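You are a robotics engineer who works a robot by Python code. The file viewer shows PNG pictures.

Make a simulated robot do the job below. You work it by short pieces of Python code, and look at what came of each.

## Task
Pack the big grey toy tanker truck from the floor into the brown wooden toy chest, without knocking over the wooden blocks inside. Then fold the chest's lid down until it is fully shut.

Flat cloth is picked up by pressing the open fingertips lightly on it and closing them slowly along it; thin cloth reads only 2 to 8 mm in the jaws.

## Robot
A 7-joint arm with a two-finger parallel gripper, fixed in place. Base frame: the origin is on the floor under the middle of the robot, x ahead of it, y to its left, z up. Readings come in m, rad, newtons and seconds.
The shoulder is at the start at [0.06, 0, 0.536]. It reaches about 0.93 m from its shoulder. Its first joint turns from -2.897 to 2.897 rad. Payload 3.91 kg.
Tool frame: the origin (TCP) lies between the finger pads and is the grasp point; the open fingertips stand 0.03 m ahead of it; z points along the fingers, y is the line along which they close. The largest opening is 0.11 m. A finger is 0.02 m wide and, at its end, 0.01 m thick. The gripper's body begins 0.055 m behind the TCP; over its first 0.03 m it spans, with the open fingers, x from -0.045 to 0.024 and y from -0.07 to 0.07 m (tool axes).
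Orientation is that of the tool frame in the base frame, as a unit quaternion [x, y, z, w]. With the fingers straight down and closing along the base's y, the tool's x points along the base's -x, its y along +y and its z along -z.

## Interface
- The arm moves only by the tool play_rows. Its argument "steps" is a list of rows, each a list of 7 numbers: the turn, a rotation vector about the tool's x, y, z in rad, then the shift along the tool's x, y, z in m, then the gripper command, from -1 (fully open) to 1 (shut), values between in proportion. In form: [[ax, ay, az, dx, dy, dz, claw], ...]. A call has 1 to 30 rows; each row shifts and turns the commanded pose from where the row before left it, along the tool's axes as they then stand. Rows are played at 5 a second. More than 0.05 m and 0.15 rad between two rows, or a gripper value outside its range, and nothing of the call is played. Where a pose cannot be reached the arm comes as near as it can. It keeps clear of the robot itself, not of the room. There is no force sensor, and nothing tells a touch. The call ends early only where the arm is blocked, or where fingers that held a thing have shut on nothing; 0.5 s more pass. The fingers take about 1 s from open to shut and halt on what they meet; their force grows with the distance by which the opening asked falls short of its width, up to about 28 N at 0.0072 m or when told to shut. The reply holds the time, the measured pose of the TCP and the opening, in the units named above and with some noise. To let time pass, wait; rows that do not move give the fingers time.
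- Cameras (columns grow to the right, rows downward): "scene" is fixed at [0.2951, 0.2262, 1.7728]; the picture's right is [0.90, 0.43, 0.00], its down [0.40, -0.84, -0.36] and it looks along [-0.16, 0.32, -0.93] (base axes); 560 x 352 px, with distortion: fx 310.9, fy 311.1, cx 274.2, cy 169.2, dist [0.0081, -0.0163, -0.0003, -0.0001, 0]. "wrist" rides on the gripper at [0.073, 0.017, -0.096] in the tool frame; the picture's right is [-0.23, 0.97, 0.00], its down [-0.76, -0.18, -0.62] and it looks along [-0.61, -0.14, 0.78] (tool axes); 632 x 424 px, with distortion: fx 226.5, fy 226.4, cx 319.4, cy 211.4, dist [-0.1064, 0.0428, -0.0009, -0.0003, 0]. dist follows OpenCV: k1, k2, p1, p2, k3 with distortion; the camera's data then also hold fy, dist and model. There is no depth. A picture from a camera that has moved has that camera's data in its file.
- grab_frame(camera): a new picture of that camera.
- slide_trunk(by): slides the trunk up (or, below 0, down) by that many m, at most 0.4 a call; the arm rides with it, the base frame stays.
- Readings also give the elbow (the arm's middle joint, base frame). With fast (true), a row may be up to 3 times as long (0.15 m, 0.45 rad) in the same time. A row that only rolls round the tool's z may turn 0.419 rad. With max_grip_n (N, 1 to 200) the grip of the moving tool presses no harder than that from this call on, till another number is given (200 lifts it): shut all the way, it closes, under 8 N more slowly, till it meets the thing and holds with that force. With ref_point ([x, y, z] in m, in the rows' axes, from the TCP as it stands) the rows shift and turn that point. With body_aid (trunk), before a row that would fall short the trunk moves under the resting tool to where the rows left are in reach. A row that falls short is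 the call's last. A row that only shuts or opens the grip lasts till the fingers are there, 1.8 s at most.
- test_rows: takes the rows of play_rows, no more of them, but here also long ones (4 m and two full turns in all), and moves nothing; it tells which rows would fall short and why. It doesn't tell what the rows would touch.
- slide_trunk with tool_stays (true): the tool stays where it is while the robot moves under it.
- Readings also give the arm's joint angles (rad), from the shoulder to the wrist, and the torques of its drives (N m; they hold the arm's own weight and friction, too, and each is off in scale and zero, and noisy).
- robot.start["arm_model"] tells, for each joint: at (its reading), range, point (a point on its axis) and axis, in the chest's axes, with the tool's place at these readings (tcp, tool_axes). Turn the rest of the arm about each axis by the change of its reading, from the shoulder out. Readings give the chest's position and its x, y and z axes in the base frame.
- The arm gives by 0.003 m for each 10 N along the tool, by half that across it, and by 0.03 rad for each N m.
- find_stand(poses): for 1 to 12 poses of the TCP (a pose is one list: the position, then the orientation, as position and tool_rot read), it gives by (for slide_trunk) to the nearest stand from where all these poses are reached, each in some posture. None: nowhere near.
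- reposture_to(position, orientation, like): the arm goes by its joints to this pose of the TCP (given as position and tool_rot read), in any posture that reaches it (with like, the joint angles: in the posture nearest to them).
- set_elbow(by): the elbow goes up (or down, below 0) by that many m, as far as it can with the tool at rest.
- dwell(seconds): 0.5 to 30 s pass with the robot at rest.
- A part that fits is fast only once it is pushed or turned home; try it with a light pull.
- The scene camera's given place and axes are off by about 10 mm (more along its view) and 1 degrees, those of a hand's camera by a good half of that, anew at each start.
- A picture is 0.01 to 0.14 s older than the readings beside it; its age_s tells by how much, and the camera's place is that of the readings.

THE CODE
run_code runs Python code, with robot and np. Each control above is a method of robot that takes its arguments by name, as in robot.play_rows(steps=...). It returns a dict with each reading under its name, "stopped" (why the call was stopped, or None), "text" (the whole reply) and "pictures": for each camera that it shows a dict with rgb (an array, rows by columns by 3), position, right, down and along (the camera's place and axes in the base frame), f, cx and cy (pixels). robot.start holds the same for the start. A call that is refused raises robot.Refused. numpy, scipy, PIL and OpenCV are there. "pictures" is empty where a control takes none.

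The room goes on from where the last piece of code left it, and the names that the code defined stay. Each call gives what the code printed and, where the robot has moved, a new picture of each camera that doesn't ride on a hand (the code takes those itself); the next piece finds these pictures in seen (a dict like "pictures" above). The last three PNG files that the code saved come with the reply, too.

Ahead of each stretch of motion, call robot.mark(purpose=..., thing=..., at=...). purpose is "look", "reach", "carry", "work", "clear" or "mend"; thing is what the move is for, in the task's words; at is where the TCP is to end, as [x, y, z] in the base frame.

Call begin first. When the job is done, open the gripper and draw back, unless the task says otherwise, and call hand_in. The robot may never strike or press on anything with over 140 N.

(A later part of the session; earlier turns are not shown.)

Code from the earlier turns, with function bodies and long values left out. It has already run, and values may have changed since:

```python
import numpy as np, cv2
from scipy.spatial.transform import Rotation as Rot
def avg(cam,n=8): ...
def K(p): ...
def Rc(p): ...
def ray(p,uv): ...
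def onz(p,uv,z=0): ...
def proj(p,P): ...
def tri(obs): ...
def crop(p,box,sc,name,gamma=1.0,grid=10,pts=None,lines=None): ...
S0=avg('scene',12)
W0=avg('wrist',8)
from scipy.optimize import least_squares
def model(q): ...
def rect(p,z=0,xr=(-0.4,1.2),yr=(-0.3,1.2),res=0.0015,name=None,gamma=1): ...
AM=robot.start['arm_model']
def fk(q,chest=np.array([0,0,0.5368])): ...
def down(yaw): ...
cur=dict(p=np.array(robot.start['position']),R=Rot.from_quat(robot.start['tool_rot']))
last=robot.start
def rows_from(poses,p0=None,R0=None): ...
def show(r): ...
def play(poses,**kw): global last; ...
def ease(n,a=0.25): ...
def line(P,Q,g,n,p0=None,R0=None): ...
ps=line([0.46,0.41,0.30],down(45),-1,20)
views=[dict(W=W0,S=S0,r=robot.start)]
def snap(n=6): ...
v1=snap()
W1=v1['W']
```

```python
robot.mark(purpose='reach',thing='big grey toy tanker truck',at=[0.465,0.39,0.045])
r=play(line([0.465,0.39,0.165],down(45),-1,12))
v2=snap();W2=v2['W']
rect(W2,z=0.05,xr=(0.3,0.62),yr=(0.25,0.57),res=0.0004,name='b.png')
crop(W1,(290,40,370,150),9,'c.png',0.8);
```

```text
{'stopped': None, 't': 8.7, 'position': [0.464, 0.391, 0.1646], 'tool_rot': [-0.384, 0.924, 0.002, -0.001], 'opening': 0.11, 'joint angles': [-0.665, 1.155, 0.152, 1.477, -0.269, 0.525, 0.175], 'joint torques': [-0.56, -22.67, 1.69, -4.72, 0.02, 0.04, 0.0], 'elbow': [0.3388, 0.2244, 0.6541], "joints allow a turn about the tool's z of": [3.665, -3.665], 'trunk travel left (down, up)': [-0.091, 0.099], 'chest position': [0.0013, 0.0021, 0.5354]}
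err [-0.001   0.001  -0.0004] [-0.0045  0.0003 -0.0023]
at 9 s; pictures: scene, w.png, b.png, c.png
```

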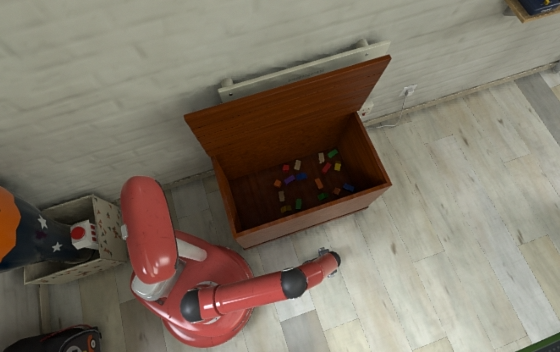

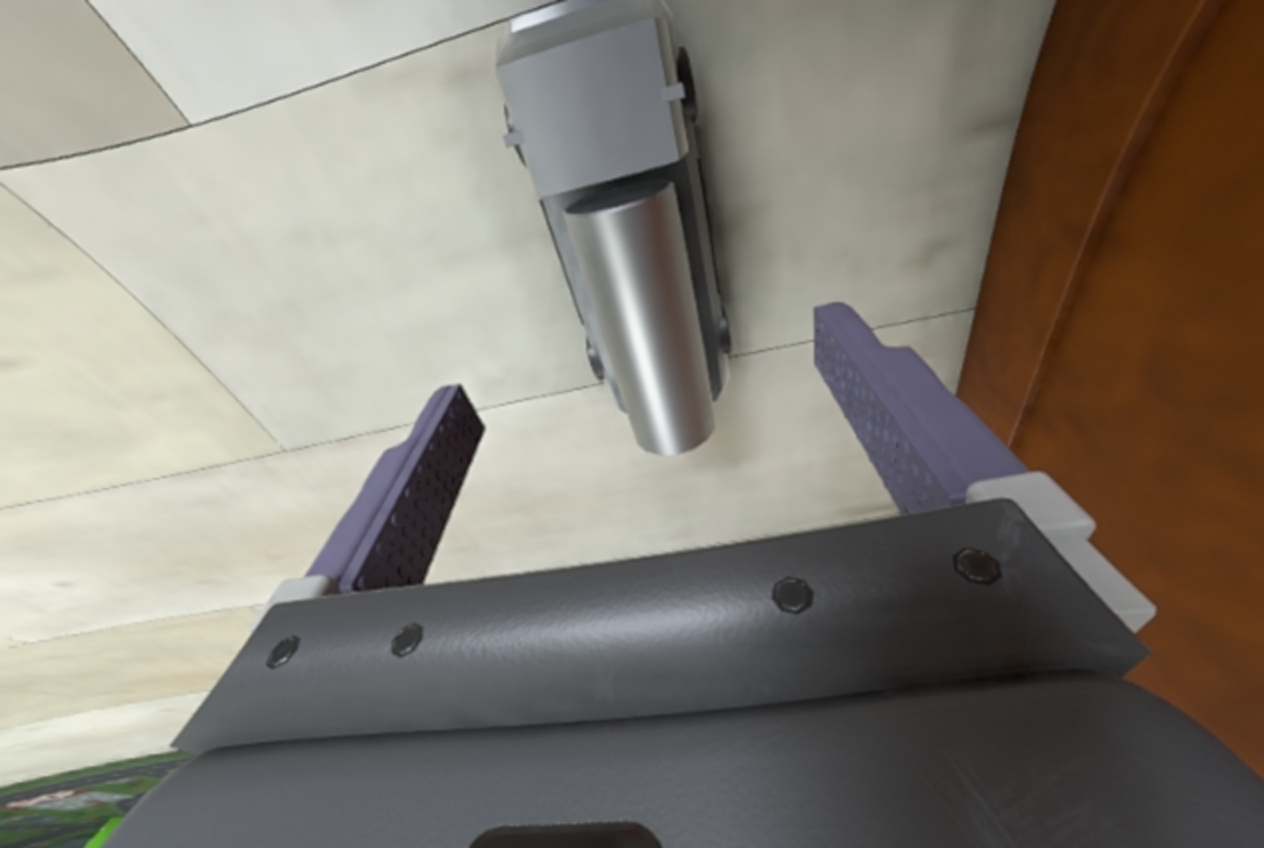

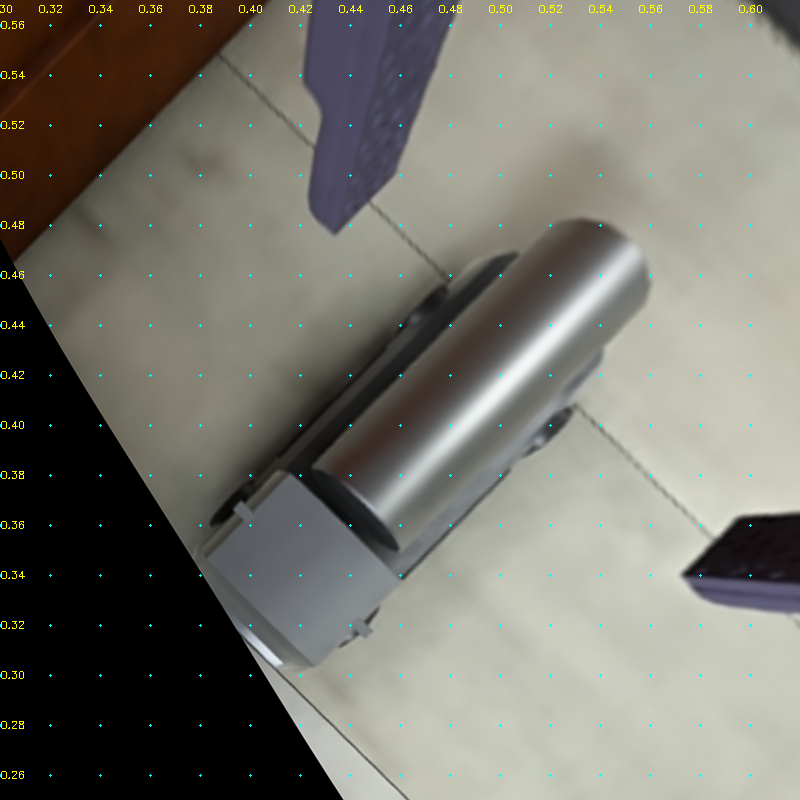

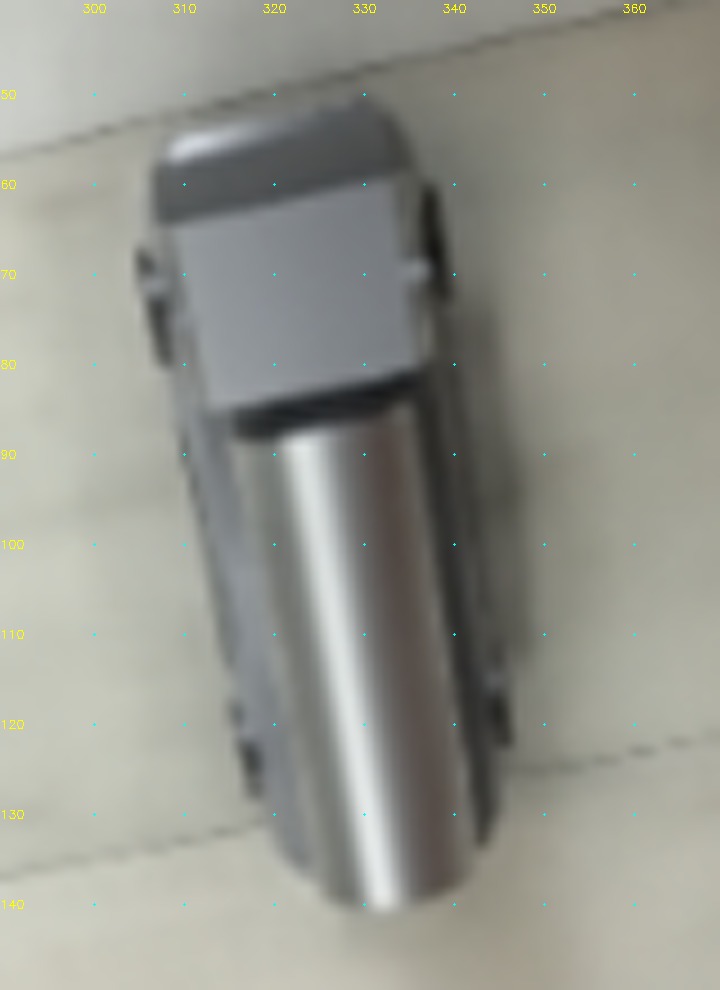

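```python
for a,b,c in [((255.5,31),(309,64.5),(398.5,77.5)),((327,9.5),(333,59.5),(408.5,62.5)),((339,80),(335.5,80.5),(418.5,70.5)),((271,98.5),(313,85),(408,85))]:
    print(tri([(W2,a),(W1,b),(W0,c)]))
print('tank rear top',tri([(W2,(340,227)),(W1,(333.5,140.8)),(W0,(441,102))]))
def corr(p,x):
    q=dict(p);R=Rc(p);R2=Rot.from_rotvec(x[:3]).as_matrix().T@R
    q['right'],q['down'],q['along']=R2;q['position']=p['position']+R.T@x[3:6];return q
# floor masks
def fmask(p,wrist):
    im=p['rgb'];mx=im.max(2);mn=im.min(2)
    m=((mx-mn)/(mx+1)<0.22)&(mx>115)&(im[...,1]>=im[...,2]-2)
    if wrist:
        g=np.zeros(m.shape,np.uint8)
        cv2.fillPoly(g,[np.array([(0,424),(0,290),(150,280),(190,220),(225,188),(247,212),(220,285),(440,255),(404,185),(404,148),(425,148),(460,172),(520,232),(632,300),(632,424)])],1)
        m&=g==0
    return cv2.erode(cv2.morphologyEx(m.astype(np.uint8),cv2.MORPH_CLOSE,np.ones((3,3))),np.ones((5,5)))
def hp(im):
    g=np.log(im.astype(np.float32).mean(2)+5);return cv2.GaussianBlur(g,(0,0),2.0)-cv2.GaussianBlur(g,(0,0),8)
def matches(pa,pb,wa,wb,h=30,sr=8):
    res=0.002;xr=(0,1.3);yr=(-0.2,1.3);out=[]
    A=hp(rect(pa,0,xr,yr,res));B=hp(rect(pb,0,xr,yr,res))
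    M=[rect({**p,'rgb':np.repeat(fmask(p,w)[...,None]*255.,3,2)},0,xr,yr,res)[...,0]>200 for p,w in((pa,wa),(pb,wb))];M=M[0]&M[1]
    for i in range(60,A.shape[0]-60,25):
        for j in range(60,A.shape[1]-60,25):
            X=np.array([xr[0]+j*res,yr[1]-i*res,0])
            if np.linalg.norm(X[:2]-[.465,.39])<0.15 or not M[i-h-5:i+h+5,j-h-5:j+h+5].all():continue
            T=A[i-h:i+h+1,j-h:j+h+1]
            gy,gx=np.gradient(T);e=np.linalg.eigvalsh([[np.sum(gx*gx),np.sum(gx*gy)],[np.sum(gx*gy),np.sum(gy*gy)]])
            if e[0]/e[1]<0.17:continue
            c=cv2.matchTemplate(B[i-h-sr:i+h+sr+1,j-h-sr:j+h+sr+1],T,cv2.TM_CCOEFF_NORMED)
            k,l=np.unravel_index(c.argmax(),c.shape)
            if c.max()<0.8 or k in(0,2*sr) or l in(0,2*sr):continue
            dk=(c[k-1,l]-c[k+1,l])/2/(c[k-1,l]+c[k+1,l]-2*c[k,l]);dl=(c[k,l-1]-c[k,l+1])/2/(c[k,l-1]+c[k,l+1]-2*c[k,l])
            Y=X+np.array([l+dl-sr,-(k+dk-sr),0])*res
            out.append((proj(pa,X)[0],proj(pb,Y)[0]))
    return out
man=[((0.524,0.232),(0.528,0.169)),((0.80,0.708),(0.787,0.648)),((1.058,0.815),(1.043,0.76)),((0.747,0.29),(0.748,0.232))]
xs=least_squares(lambda x:np.concatenate([(onz(corr(S0,x),proj(S0,[*a,0])[0])[:2]-b)/0.003 for a,b in man]+[x/np.array([.017]*3+[.01]*3)]),np.zeros(6)).x
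print(xs)
MS=[]
for pa,pb in((W0,W1),(W0,W2),(W1,W2)):
    m=matches(pa,pb,1,1);print(len(m));MS.append((pa,pb,1,m))
for pa in(W0,W1,W2):
    m=matches(pa,corr(S0,xs),1,0);print(len(m));MS.append((pa,S0,0,m))
```

```text
(array([0.4208, 0.3109, 0.0645]), [0.0009, 0.0023, 0.0014])
(array([0.3835, 0.3483, 0.0568]), [0.0009, 0.0016, 0.0014])
(array([0.4147, 0.3794, 0.0612]), [0.0007, 0.0019, 0.0026])
(array([0.4507, 0.3402, 0.075 ]), [0.0017, 0.0013, 0.0028])
tank rear top (array([0.5286, 0.4558, 0.0822]), [0.0015, 0.0032, 0.0026])
[-0.0309 -0.0193 -0.0143 -0.0045  0.0047 -0.0046]
63
0
2
87
65
0
at 9 s; pictures: none, as the robot has not moved
```

```python
def mean_pose(p):return p
crop(W2,(0,0,200,240),5,'a.png',1)
crop(W1,(180,40,280,170),8,'b.png',1)
manW=[(W2,W1,1,[((95,62.5),(241,69.5)),((142,225.3),(231.8,150.2))]*8)]
def resid(x):
    xw=x[:6];xs=x[6:12];r=[xw/np.array([.01]*3+[.005]*3),xs/np.array([.02]*3+[.01,.01,.02])]
    for pa,pb,w,m in MS+manW:
        a=corr(pa,xw);b=corr(pb,xw if w else xs)
        for u,v in m:r.append((onz(a,u)-onz(b,v))[:2]/0.003)
    return np.concatenate(r)
r=least_squares(resid,np.r_[np.zeros(6),xs],loss='soft_l1');print(r.x,np.std(r.fun))
xw=r.x[:6];xs=r.x[6:]
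C=lambda p:corr(p,xw)
for a,b,c in [((255.5,31),(309,64.5),(398.5,77.5)),((327,9.5),(333,59.5),(408.5,62.5)),((339,80),(335.5,80.5),(418.5,70.5)),((271,98.5),(313,85),(408,85))]:
    print(tri([(C(W2),a),(C(W1),b),(C(W0),c)]))
print('tank rear top',tri([(C(W2),(340,227)),(C(W1),(333.5,140.8)),(C(W0),(441,102))]))
Rt=Rot.from_quat(last['tool_rot']);pt=np.array(last['position'])
tips=pt+Rt.apply([[.01,.055,.03],[-.01,.055,.03],[.01,-.055,.03],[-.01,-.055,.03]])
print(proj(W2,tips),proj(C(W2),tips))
rect(C(W2),z=0.05,xr=(0.3,0.62),yr=(0.25,0.57),res=0.0004,name='c.png');
```

```text
[ 0.0005 -0.0044  0.0085  0.0025 -0.0052  0.0013 -0.0274 -0.018  -0.0075
 -0.0052  0.0053 -0.008 ] 0.29440648590742324
(array([0.4165, 0.3121, 0.0684]), [0.0024, 0.0021, 0.0014])
(array([0.3802, 0.3486, 0.0651]), [0.0002, 0.0002, 0.0002])
(array([0.41  , 0.3771, 0.0758]), [0.0002, 0.0009, 0.0008])
(array([0.4459, 0.3405, 0.0786]), [0.0007, 0.0012, 0.0005])
tank rear top (array([0.5277, 0.4572, 0.0758]), [0.0016, 0.0024, 0.0011])
[[406.2626 146.9222]
 [406.3849 175.7775]
 [234.42   183.2062]
 [246.9727 206.7303]] [[403.7049 154.3579]
 [404.2732 182.9451]
 [230.8311 191.87  ]
 [244.006  214.8644]]
at 9 s; pictures: a.png, b.png, c.png
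```

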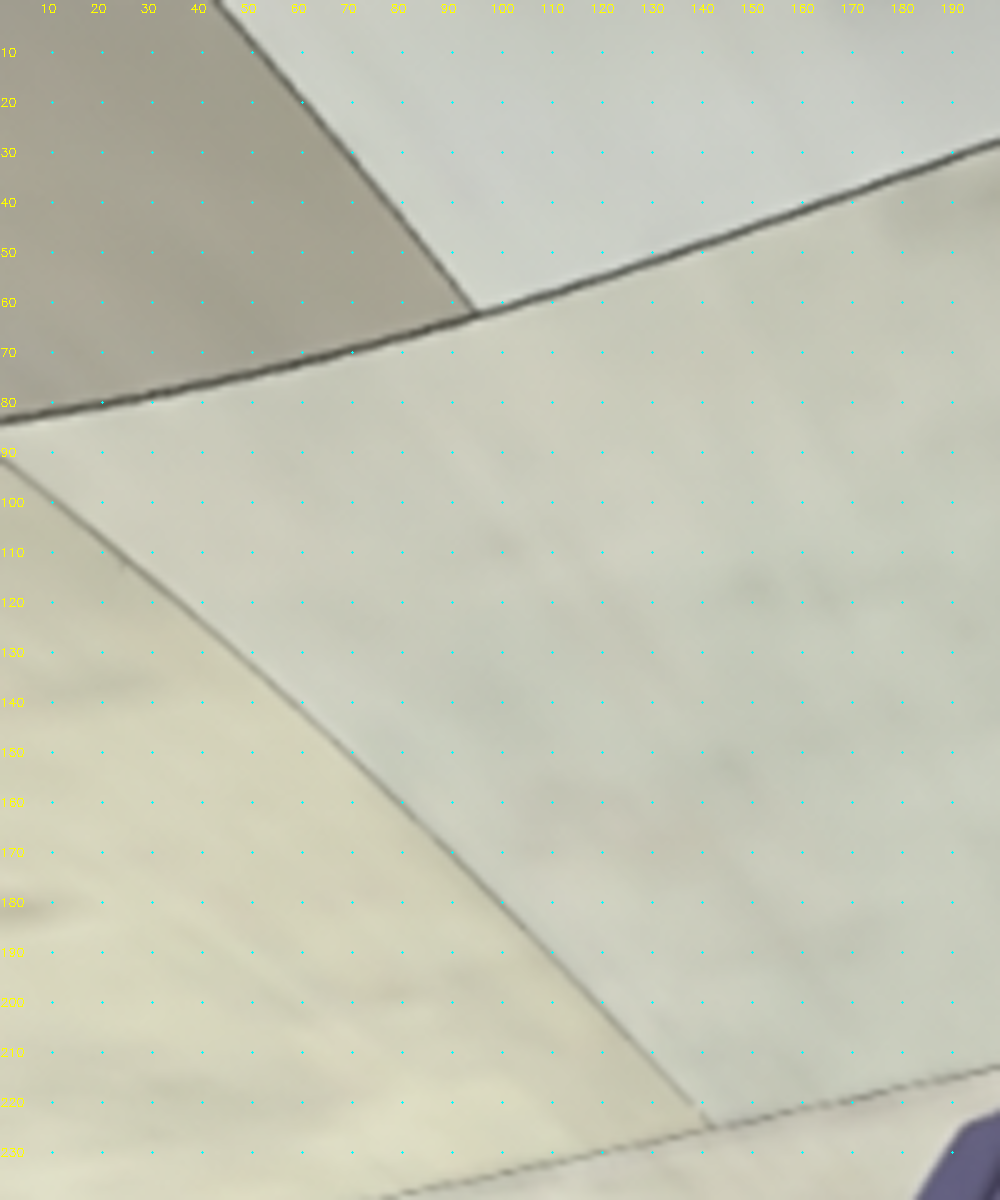

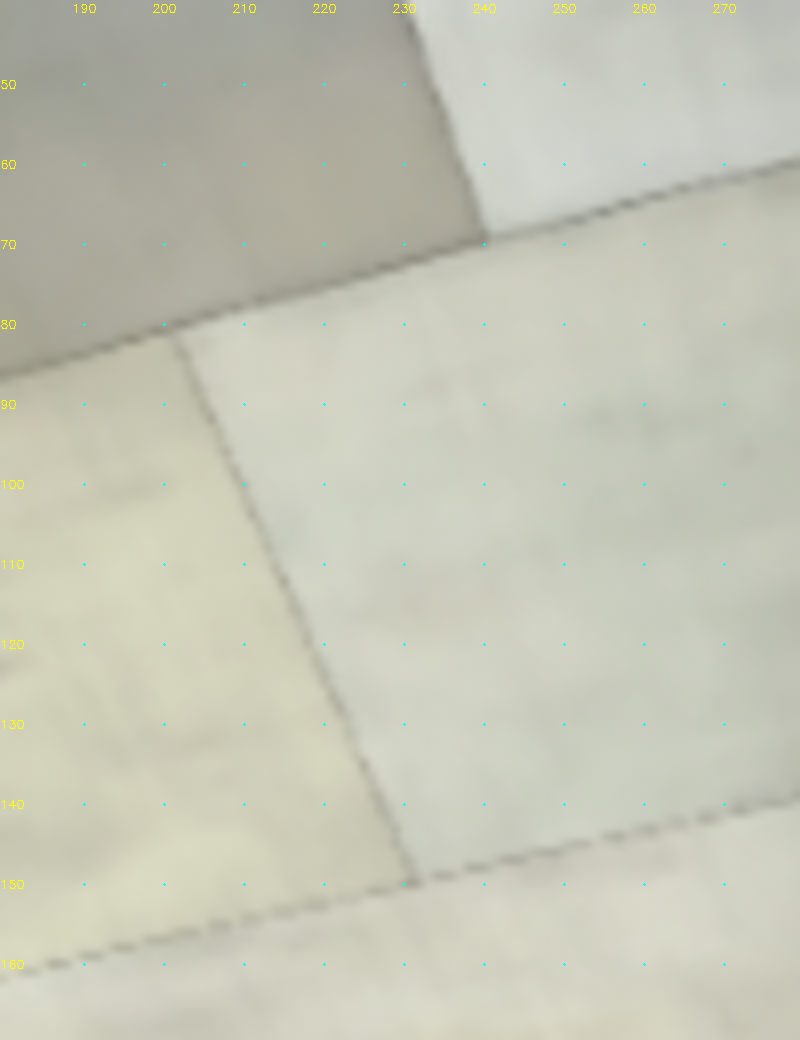

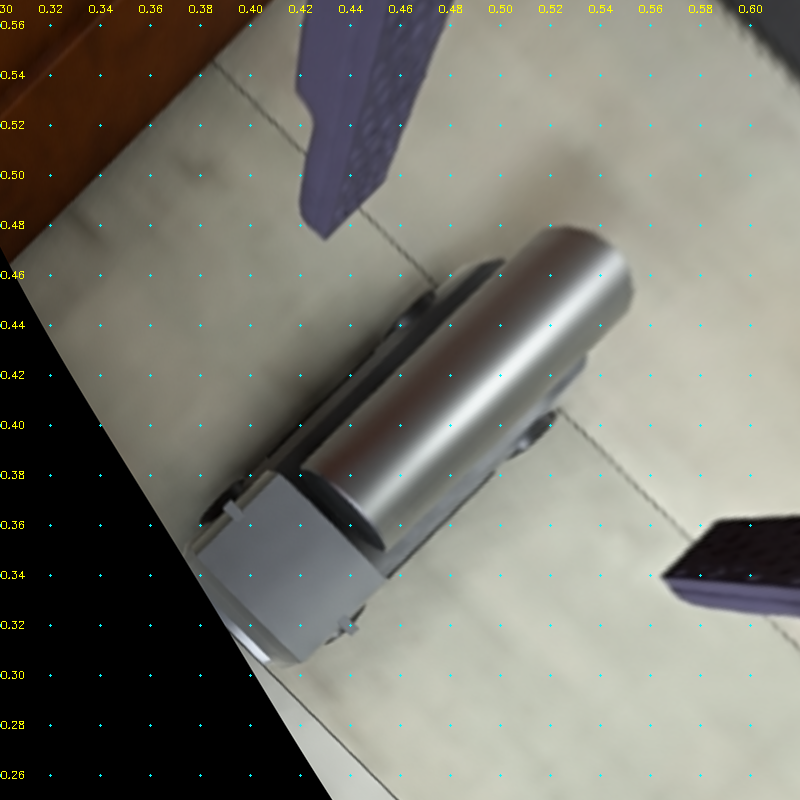

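```python
SC=corr(S0,xs)
crop(S0,(175,105,245,190),12,'a.png',0.6,grid=5)
crop(S0,(335,45,405,160),10,'b.png',0.6,grid=5)
crop(S0,(215,165,400,255),8,'c.png',0.6,grid=5)
```

```text
at 9 s; pictures: a.png, b.png, c.png
```

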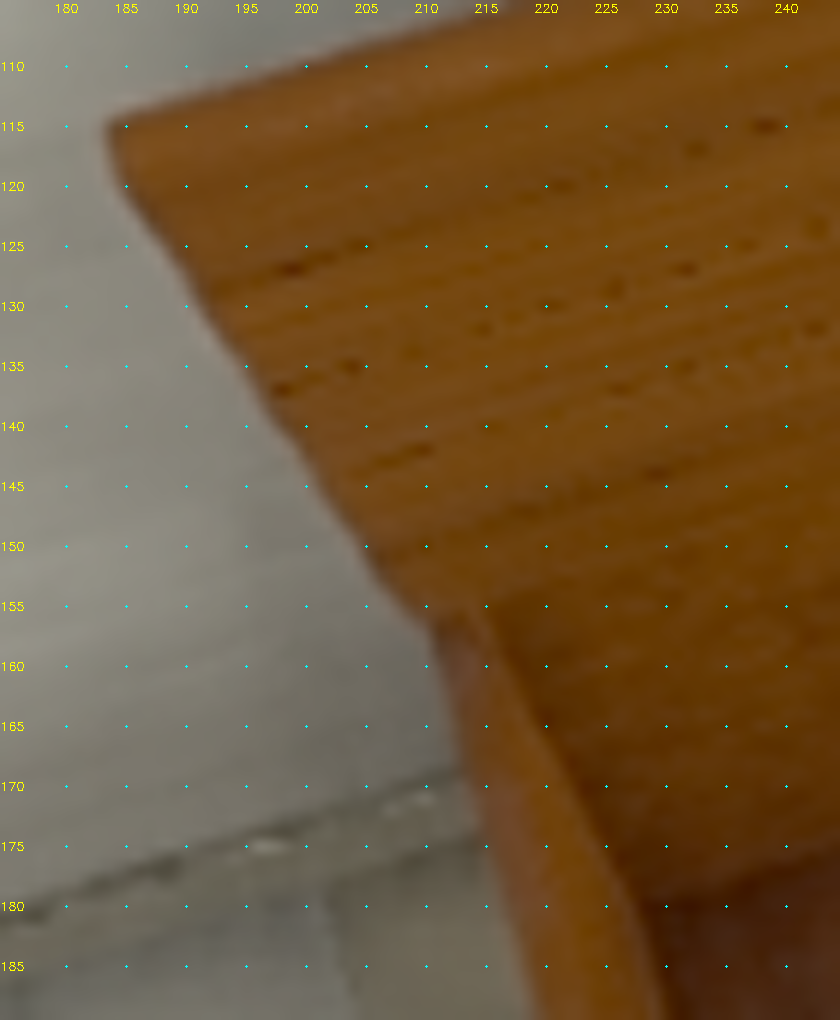

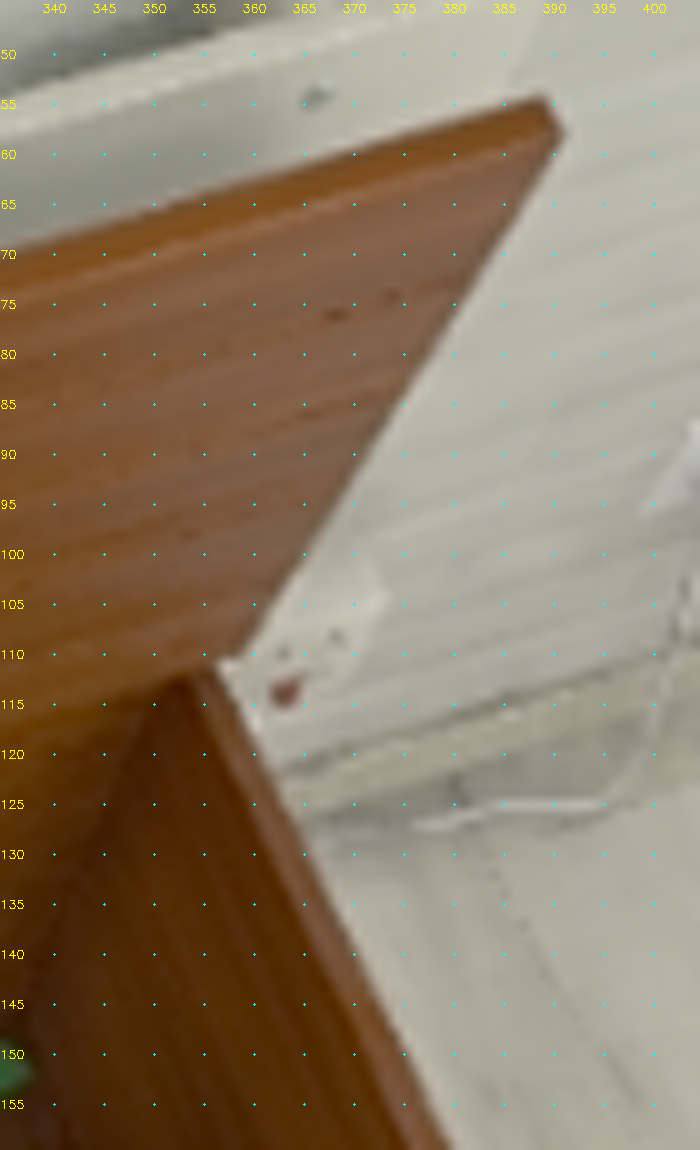

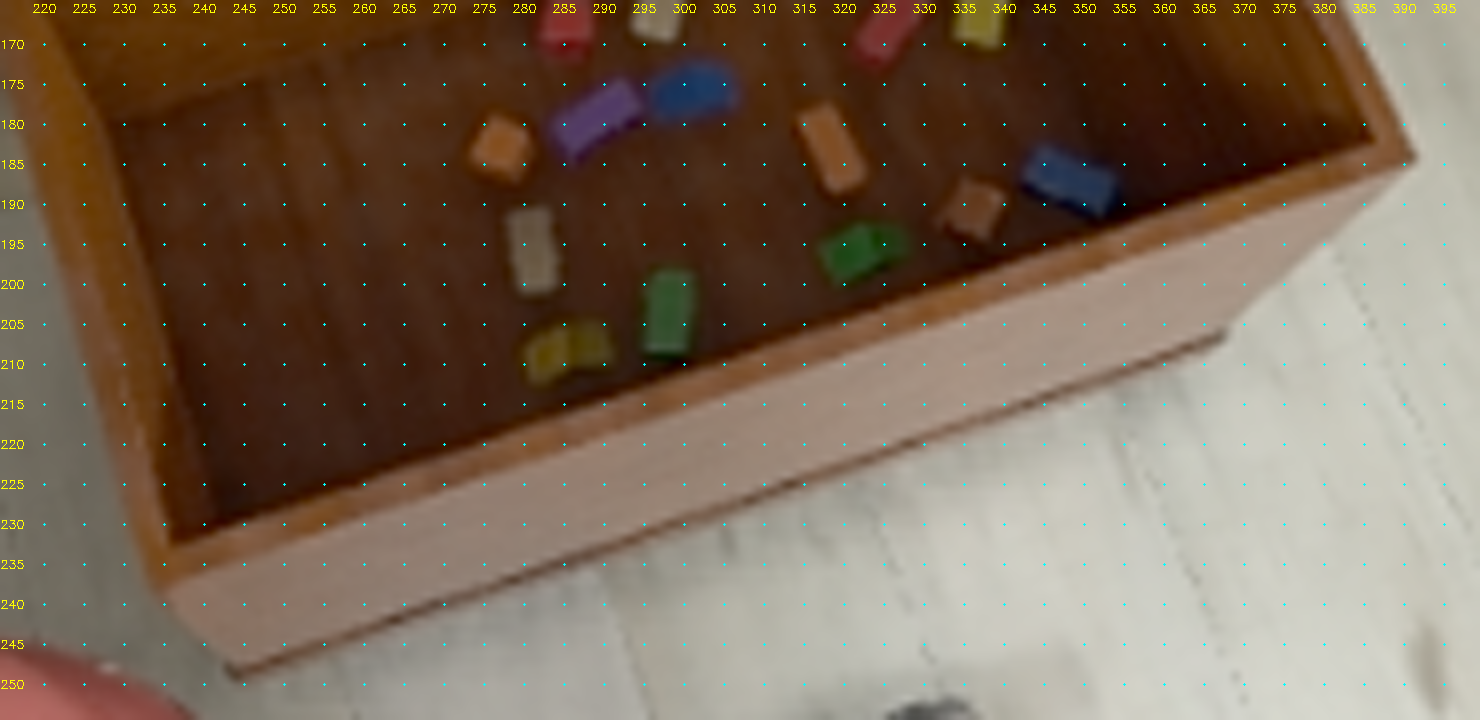

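```python
names='x0 y0 yaw L D H ang LL t pl ph fz ov lt'.split()
def geo(q):
    g=dict(zip(names,q));yaw=g['yaw']
    ex=np.array([np.cos(yaw),np.sin(yaw),0]);ey=np.array([-np.sin(yaw),np.cos(yaw),0]);ez=np.array([0,0,1.])
    o=np.array([g['x0'],g['y0'],0]);P=lambda a,b,c:o+a*ex+b*ey+c*ez
    L,D,H,ang,LL,t,pl,ph,fz,ov,lt=q[3:14]
    l=-np.cos(ang)*ey+np.sin(ang)*ez;n=np.sin(ang)*ey+np.cos(ang)*ez
    N=dict(FL=P(0,0,H),FR=P(L,0,H),BR=P(L,D,H),BL=P(0,D,H),fl=P(t,t,H),fr=P(L-t,t,H),br=P(L-t,D-t,H),bl=P(t,D-t,H),
      PL=P(-pl,-pl,ph),PR=P(L+pl,-pl,ph),PL0=P(-pl,-pl,0),PR0=P(L+pl,-pl,0),FR0=P(L,0,ph),FL0=P(0,0,ph),
      ibl=P(t,D-t,fz),ibr=P(L-t,D-t,fz),ifl=P(t,t,fz),ifr=P(L-t,t,fz),
      hL=P(-ov,D,H),hR=P(L+ov,D,H),tL=P(-ov,D,H)+LL*l,tR=P(L+ov,D,H)+LL*l,uL=P(-ov,D,H)+LL*l+lt*n,uR=P(L+ov,D,H)+LL*l+lt*n)
    return N,P,ex,ey
PO=[(S0,'FL',(233.3,237.7)),(S0,'FR',(391.6,184.3)),(S0,'BR',(356.2,110.7)),(S0,'fl',(235.6,232.8)),(S0,'fr',(386.3,182)),(S0,'PL',(243.7,249.7)),(S0,'PR',(367.8,206.7)),
 (S0,'ibl',(228.3,180)),(S0,'hL',(209,156.5)),(S0,'hR',(358.8,110)),(S0,'tL',(184.3,119.8)),(S0,'tR',(391.2,58)),(S0,'uL',(183,114.6)),(S0,'uR',(389.2,53.8)),
 (W0,'PR0',(518,90)),(W0,'PR',(530,93)),(W1,'PR0',(402.3,195)),(W1,'PR',(408,204.5))]
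LO=[(S0,'FL','BL',[(213,169),(218,185)]),(S0,'FR','FR0',[(380,194.5),(370,203.3)]),(S0,'ibl','ifl',[(240.5,228),(235,206)]),(S0,'ibl','ibr',[(245,175),(300,158)]),
 (W1,'FL','FR',[(630,85),(600,125),(570,170),(550,204),(530,240)]),(W1,'fl','fr',[(630,122),(600,159),(570,200),(540,246)]),
 (W1,'FR','BR',[(580,325),(630,325.5)]),(W1,'fr','br',[(580,321),(630,321)]),
 (W0,'PL0','PR0',[(436,2),(480,48.5)]),(W0,'FR0','FR',[(560,95.5),(630,105)]),(W1,'PL0','PR0',[(404,10),(402.7,100)]),(W2,'PL0','PR0',[(527,2),(500,100),(479,195)]),(W1,'FR0','FR',[(437,258)])]
def res2(z):
    q=z[:14];x=z[14:];N=geo(q)[0];r=[]
    cc=lambda p:corr(p,x[6:] if p['f']>300 else x[:6])
    for p,k,uv in PO:r.append(proj(cc(p),N[k])[0]-uv)
    for p,a,b,us in LO:
        c=cc(p);n=np.cross(N[a]-c['position'],N[b]-c['position']);n/=np.linalg.norm(n)
        r.append([ray(c,u)@n*p['f'] for u in us])
    return np.concatenate([np.concatenate(r)/0.5,resid(x)*0.7])
z0=np.r_[0.06,0.28,0.79,0.72,0.42,0.42,1.6,0.44,0.018,0.005,0.06,0.03,0.01,0.018,xw,xs]
MS=[(a,b,w,m[::2]) for a,b,w,m in MS]
r=least_squares(res2,z0,loss='soft_l1');Z=r.x
sd=np.sqrt(np.diag(np.linalg.inv(r.jac.T@r.jac)))
for n,a,b in zip(names,Z,sd):print(n,round(a,4),round(b,4))
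print(Z[14:]);print(r.fun[:70]*.5)
xw=Z[14:20];xs=Z[20:];SC=corr(S0,xs);N,P,ex,ey=geo(Z[:14]);print(N)
loc=lambda X:np.array([(X-P(0,0,0))@ex,(X-P(0,0,0))@ey,X[2]])
for u in[(273,183),(278,191),(279,201),(280,208),(282,213),(282,165)]:print(loc(onz(SC,u,0.06)))
print('wall',[loc(onz(SC,u,0)) for u in[(205,177),(180,185),(365,127),(400,115)]])
```

```text
x0 0.0559 0.0019
y0 0.2777 0.0023
yaw 0.7818 0.0099
L 0.7178 0.003
D 0.3861 0.0024
H 0.474 0.0011
ang 1.4657 0.0092
LL 0.4204 0.0064
t 0.0175 0.0007
pl 0.0063 0.0009
ph 0.0582 0.0025
fz 0.1335 0.0089
ov 0.0067 0.0024
lt 0.0181 0.0019
[ 0.0017 -0.006   0.0111  0.0015 -0.0048  0.0013 -0.0235 -0.0191 -0.0047
 -0.0018  0.0124 -0.0105]
[ 0.1722  0.2251  0.3205  0.062  -0.0672 -0.0175  0.7607 -0.3004  0.1804
 -0.0404 -0.2706 -0.2099  0.4118  0.0248 -1.4795  1.0078 -0.3343 -0.0251
 -1.3623  0.2768 -0.0575 -0.1495  0.043   0.1676 -0.1704  0.1036 -0.0586
 -0.0345  0.2352  0.1847  0.1102 -0.0696 -0.256  -0.4957 -0.8862 -0.0136
 -0.7479 -0.3487  0.0633 -0.0787  0.2325 -0.715  -0.1708  0.3891  0.2147
 -0.029  -0.0227 -0.1801 -0.48    0.0651 -0.079   0.0803  0.0319 -0.1826
 -0.0865 -0.0996 -0.1114  0.3392 -0.0326 -0.0812  0.1846 -0.1382  0.4805
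  0.5173  0.0393 -0.6523  0.3429  0.0581 -0.2086  0.389 ]
{'FL': array([0.0559, 0.2777, 0.474 ]), 'FR': array([0.5653, 0.7835, 0.474 ]), 'BR': array([0.2932, 1.0575, 0.474 ]), 'BL': array([-0.2162,  0.5518,  0.474 ]), 'fl': array([0.056 , 0.3025, 0.474 ]), 'fr': array([0.5405, 0.7836, 0.474 ]), 'br': array([0.2931, 1.0327, 0.474 ]), 'bl': array([-0.1914,  0.5517,  0.474 ]), 'PL': array([0.0558, 0.2688, 0.0582]), 'PR': array([0.5742, 0.7835, 0.0582]), 'PL0': array([0.0558, 0.2688, 0.    ]), 'PR0': array([0.5742, 0.7835, 0.    ]), 'FR0': array([0.5653, 0.7835, 0.0582]), 'FL0': array([0.0559, 0.2777, 0.0582]), 'ibl': array([-0.1914,  0.5517,  0.1335]), 'ibr': array([0.2931, 1.0327, 0.1335]), 'ifl': array([0.056 , 0.3025, 0.1335]), 'ifr': array([0.5405, 0.7836, 0.1335]), 'hL': array([-0.2209,  0.547 ,  0.474 ]), 'hR': array([0.298 , 1.0622, 0.474 ]), 'tL': array([-0.1899,  0.5158,  0.8921]), 'tR': array([0.3291, 1.031 , 0.8921]), 'uL': array([-0.2025,  0.5285,  0.894 ]), 'uR': array([0.3164, 1.0437, 0.894 ])}
[0.2627 0.2969 0.06  ]
[0.2747 0.2422 0.06  ]
[0.2612 0.1849 0.06  ]
[0.2535 0.1449 0.06  ]
[0.2549 0.1145 0.06  ]
[0.3481 0.385  0.06  ]
wall [array([-0.1097,  0.4833,  0.    ]), array([-0.2644,  0.4827,  0.    ]), array([0.9382, 0.4792, 0.    ]), array([1.185 , 0.4851, 0.    ])]
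at 9 s; pictures: none, as the robot has not moved
```

```python
G=[0.4595,0.387,0.044]
robot.mark(purpose='reach',thing='big grey toy tanker truck',at=G)
r=play(line(G,down(45),-1,7)+[(G,down(45),1)])
v3=snap(3)
```

```text
{'stopped': None, 't': 11.7, 'position': [0.4577, 0.3871, 0.0443], 'tool_rot': [-0.384, 0.924, 0.001, -0.002], 'opening': 0.0762, 'joint angles': [-0.689, 1.431, 0.124, 1.288, -0.279, 0.436, 0.175], 'joint torques': [-0.55, -23.19, 1.63, -3.58, -0.01, -0.05, 0.01], 'elbow': [0.3521, 0.2423, 0.549], "joints allow a turn about the tool's z of": [3.665, -3.665], 'trunk travel left (down, up)': [-0.091, 0.099], 'chest position': [0.0013, 0.0021, 0.5354]}
err [-0.0018  0.0001  0.0003] [-0.0034  0.0029 -0.0023]
at 12 s; pictures: scene, w.png
```

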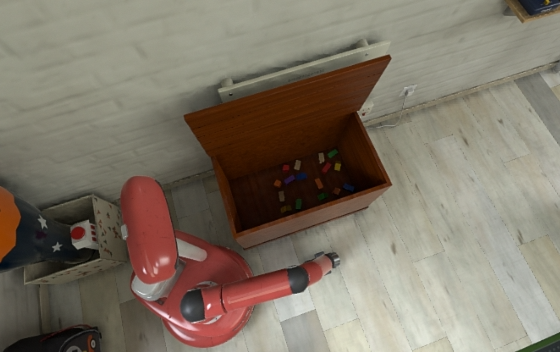

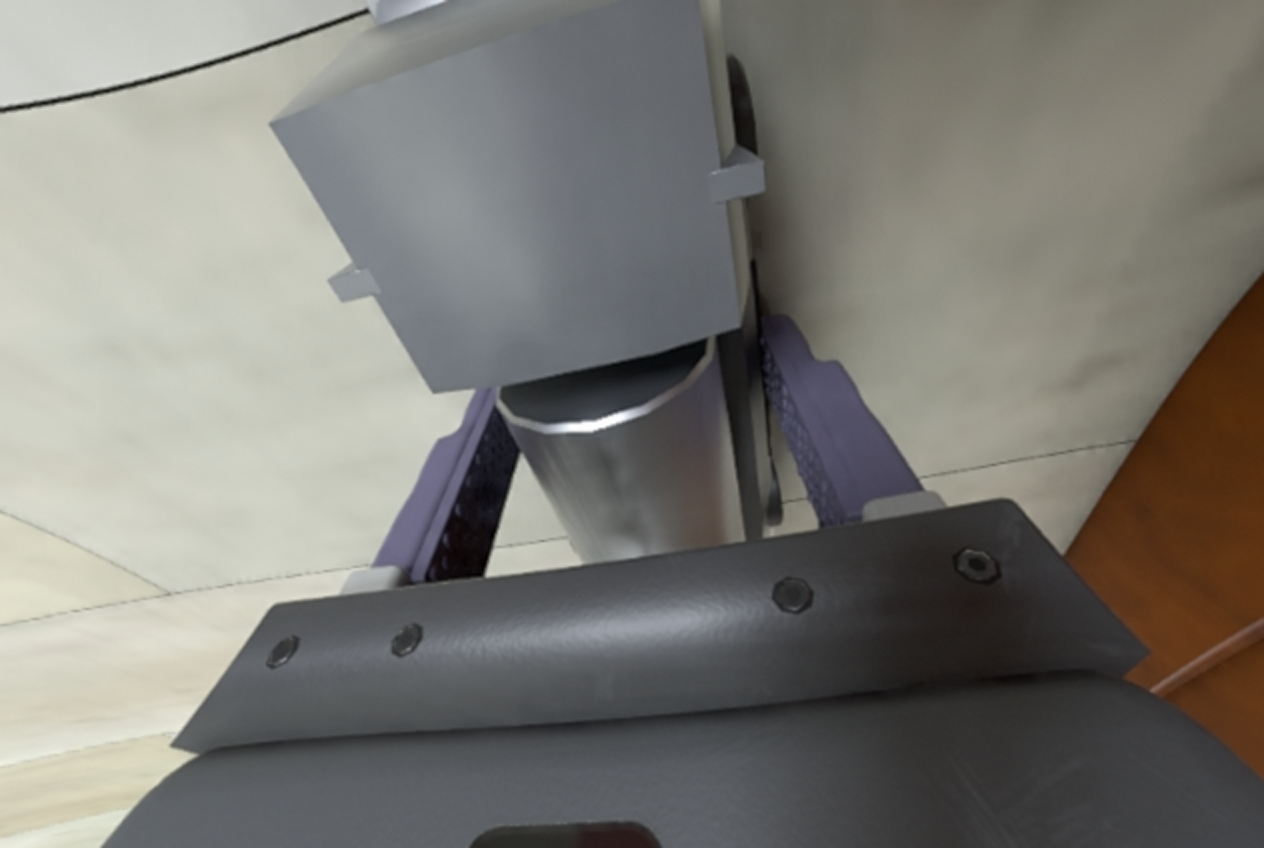

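```python
W3=avg('wrist',8)
crop(W3,(330,110,450,280),6,'a.png',0.6)
crop(W2,(320,10,380,210),6,'b.png',0.6)
crop(W0,(385,50,450,112),14,'c.png',0.7)
from scipy.interpolate import BSpline
def path(ctrl,n,a=0.25):
    ctrl=np.array(ctrl,float);k=min(3,len(ctrl)-1);m=len(ctrl)
    t=np.r_[[0]*k,np.linspace(0,1,m-k+1),[1]*k];sp=BSpline(t,ctrl,k);u=np.linspace(0,1,1000);X=sp(u)
    s=np.r_[0,np.cumsum(np.linalg.norm(np.diff(X[:,:3],axis=0),axis=1))]
    return sp(np.interp(ease(n,a)*s[-1],s,u))
print(loc(np.array(G)))
ctrl=[[*G,45],[G[0],G[1],0.25,45],[*P(0.34,-0.21,0.58),75],[*P(0.27,-0.10,0.61),100],[*P(0.17,0.10,0.61),125],[*P(0.145,0.19,0.58),135]]
X=path(ctrl,30,0.2)
for x in X:print(loc(x[:3]),round(x[3]))
ps=[(x[:3],down(x[3]),1) for x in X]
print(np.abs(np.array(rows_from(ps))).max(0));print(robot.test_rows(steps=rows_from(ps))['text'])
```

```text
[ 0.3634 -0.2068  0.044 ]
[ 0.3634 -0.2068  0.0473] 45
[ 0.3634 -0.2068  0.0571] 45
[ 0.3633 -0.2068  0.0734] 45
[ 0.3632 -0.2069  0.0963] 45
[ 0.3628 -0.2069  0.1257] 46
[ 0.3621 -0.2069  0.1616] 47
[ 0.361  -0.2068  0.2008] 48
[ 0.3595 -0.2066  0.24  ] 50
[ 0.3577 -0.2061  0.2792] 52
[ 0.3553 -0.2054  0.3184] 54
[ 0.3525 -0.2043  0.3575] 57
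[ 0.349  -0.2025  0.3965] 60
[ 0.3447 -0.1998  0.4354] 64
[ 0.3393 -0.1956  0.474 ] 68
[ 0.3322 -0.1888  0.5119] 73
[ 0.3223 -0.1772  0.548 ] 79
[ 0.3079 -0.1569  0.5779] 85
[ 0.2896 -0.1273  0.5954] 92
[ 0.2705 -0.0938  0.6026] 98
[ 0.2519 -0.0594  0.6056] 103
[ 0.2338 -0.0247  0.6072] 108
[0.2163 0.0104 0.6074] 113
[0.1996 0.0459 0.6061] 118
[0.1838 0.0816 0.603 ] 122
[0.1704 0.1147 0.5984] 126
[0.1603 0.1418 0.5932] 130
[0.1532 0.1629 0.5881] 132
[0.1485 0.178  0.5838] 134
[0.1458 0.187  0.581 ] 135
[0.145 0.19  0.58 ] 135
[0.     0.     0.1185 0.0296 0.0367 0.0392 1.    ]
every row is in reach
at 12 s; pictures: scene, a.png, b.png, c.png
```

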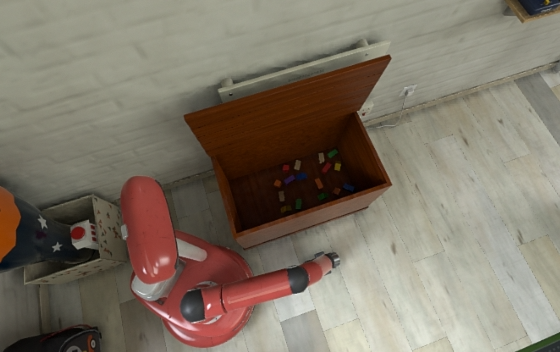

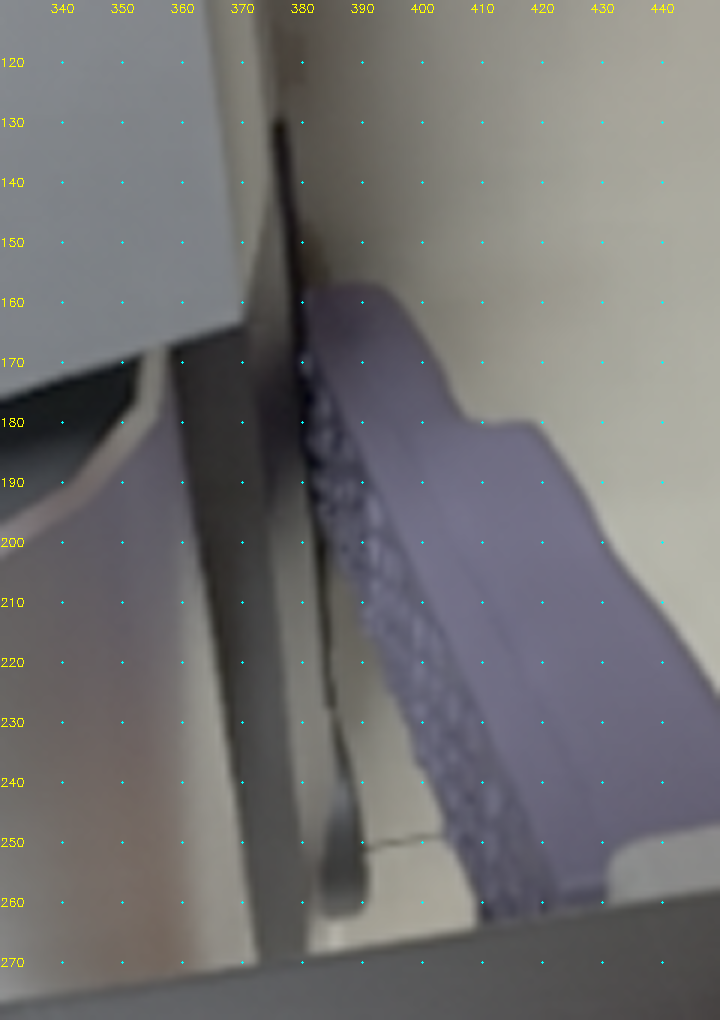

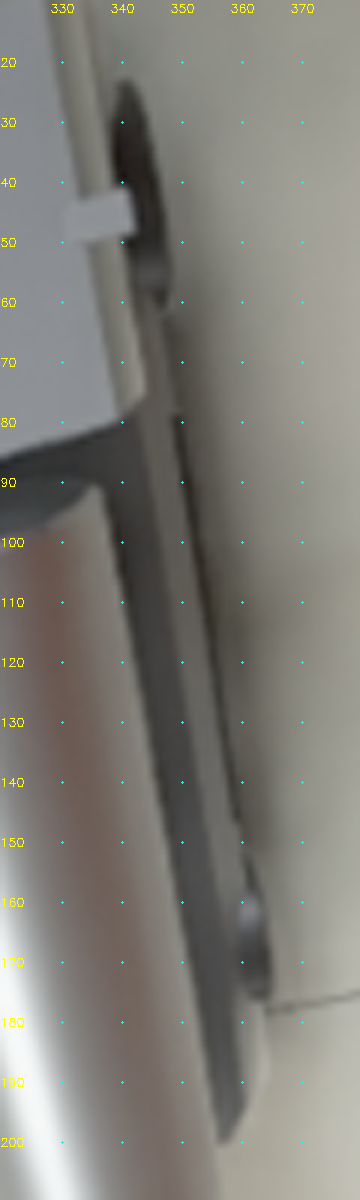

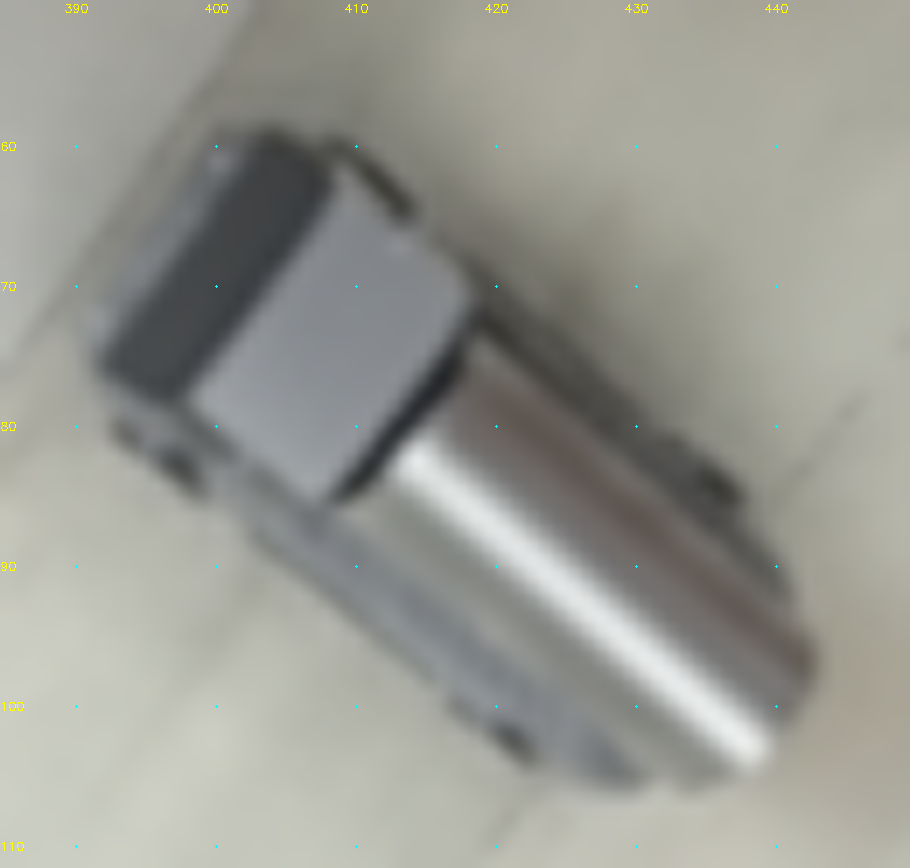

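```python
print('sill front',tri([(C(W3),(376.5,130)),(C(W2),(349.3,79))]))
Rt=Rot.from_quat(last['tool_rot']);pt=np.array(last['position'])
c=C(W3);o=Rt.inv().apply(c['position']-pt);print(o)
for u in[(376.5,130),(380,163),(381,170),(385,201),(410,262),(421,250),(398,205)]:
    d=Rt.inv().apply(ray(c,u));print(u,o+d*(0.0385-o[1])/d[1],o+d*(0.01-o[0])/d[0],o+d*(-0.01-o[0])/d[0])
for a,b in [((370.5,163),(339,80)),((216,196),(271,98.5)),((135,62),(249,33.5))]:print(tri([(C(W3),a),(C(W2),b)]))
crop(W3,(330,110,450,280),7,'a.png',0.6,pts=proj(c,pt+Rt.apply([[x,.0385,z] for x in(.01,-.01) for z in(.03,.02,.01,0)])))
```

```text
sill front (array([0.4083, 0.392 , 0.0211]), [0.0004, 0.0004])
[ 0.0768  0.0188 -0.0942]
(376.5, 130) [0.032  0.0385 0.0219] [0.01   0.0482 0.0788] [-0.01    0.057   0.1306]
(380, 163) [0.0129 0.0385 0.0213] [0.01   0.0394 0.0265] [-0.01    0.0456  0.0626]
(381, 170) [0.0089 0.0385 0.0202] [0.01   0.0382 0.0184] [-0.01    0.044   0.0521]
(385, 201) [-0.0104  0.0385  0.0159] [ 0.01    0.0339 -0.0098] [-0.01    0.0384  0.0154]
(410, 262) [-0.0072  0.0385 -0.0332] [ 0.01    0.0345 -0.0457] [-0.01    0.0392 -0.0311]
(421, 250) [ 0.0137  0.0385 -0.0443] [ 0.01    0.0397 -0.0414] [-0.01    0.0459 -0.0256]
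(398, 205) [ 0.0106  0.0385 -0.0151] [ 0.01    0.0387 -0.0144] [-0.01    0.0446  0.0094]
(array([0.4105, 0.3774, 0.0716]), [0.0005, 0.0005])
(array([0.4475, 0.339 , 0.0737]), [0.001, 0.001])
(array([0.4171, 0.3106, 0.0761]), [0.0008, 0.0008])
at 12 s; pictures: a.png
```

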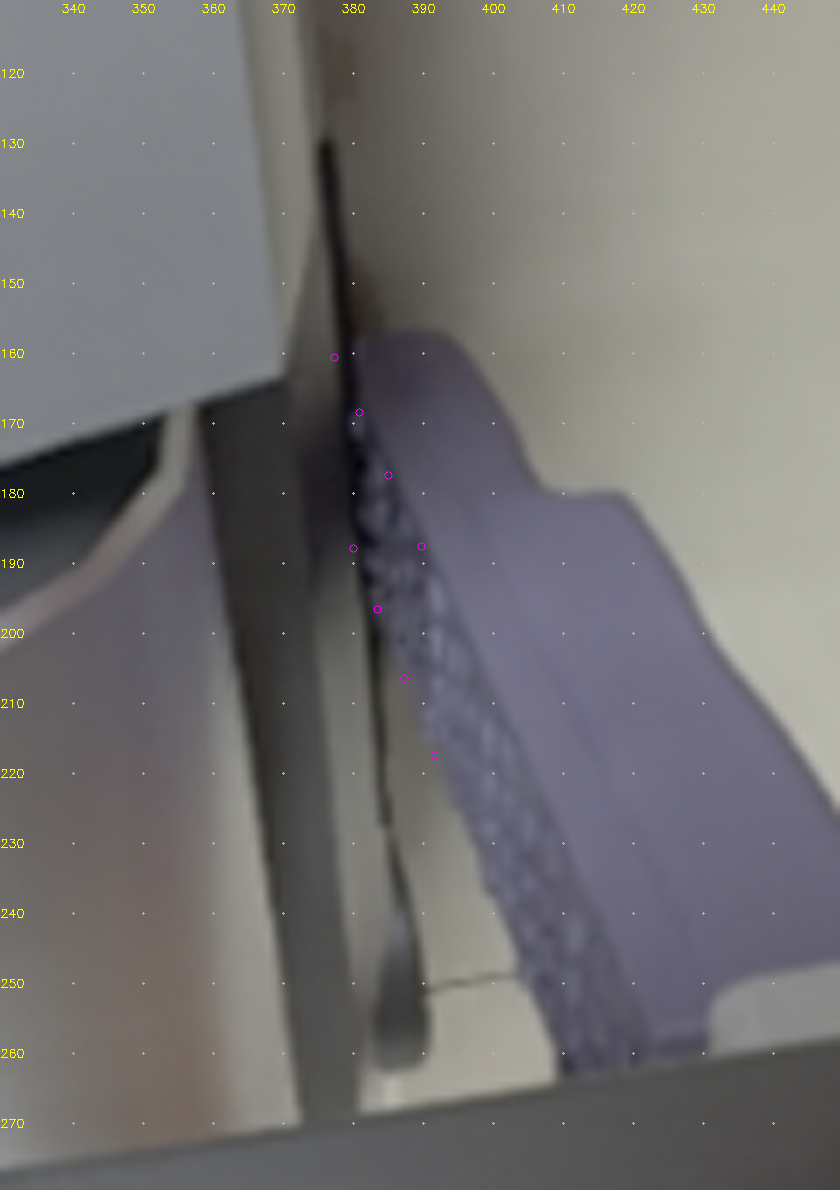

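```python
robot.mark(purpose='carry',thing='big grey toy tanker truck',at=list(P(0.145,0.19,0.12)))
r=play(line([G[0],G[1],0.085],down(45),1,4))
v4=snap(3)
d=np.abs(v4['W']['rgb']-W3['rgb'])
def shift(a,b,box=(150,60,390,220)):
    x0,y0,x1,y1=box;out=[]
    for u,v in[(137,62),(175,142),(368,88),(290,212)]:
        c=cv2.matchTemplate(b['rgb'][v-30:v+31,u-30:u+31].astype(np.float32),a['rgb'][v-12:v+13,u-12:u+13].astype(np.float32),cv2.TM_CCOEFF_NORMED)
        k,l=np.unravel_index(c.argmax(),c.shape);out.append((int(l-18),int(k-18),round(float(c.max()),2)))
    return out
print(shift(W3,v4['W']))
```

```text
{'stopped': None, 't': 13.5, 'position': [0.4598, 0.3878, 0.0864], 'tool_rot': [-0.383, 0.924, 0.001, -0.003], 'opening': 0.0762, 'joint angles': [-0.688, 1.33, 0.127, 1.37, -0.272, 0.456, 0.176], 'joint torques': [-0.93, -24.57, 1.27, -5.01, 0.01, 0.04, 0.08], 'elbow': [0.3435, 0.2386, 0.5863], "joints allow a turn about the tool's z of": [3.665, -3.665], 'trunk travel left (down, up)': [-0.091, 0.099], 'chest position': [0.0013, 0.0026, 0.5346]}
err [0.0003 0.0008 0.0014] [-0.0041  0.0048 -0.0005]
[(0, 0, 1.0), (0, 0, 1.0), (0, 0, 0.95), (0, 0, 1.0)]
at 14 s; pictures: scene, w.png
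```

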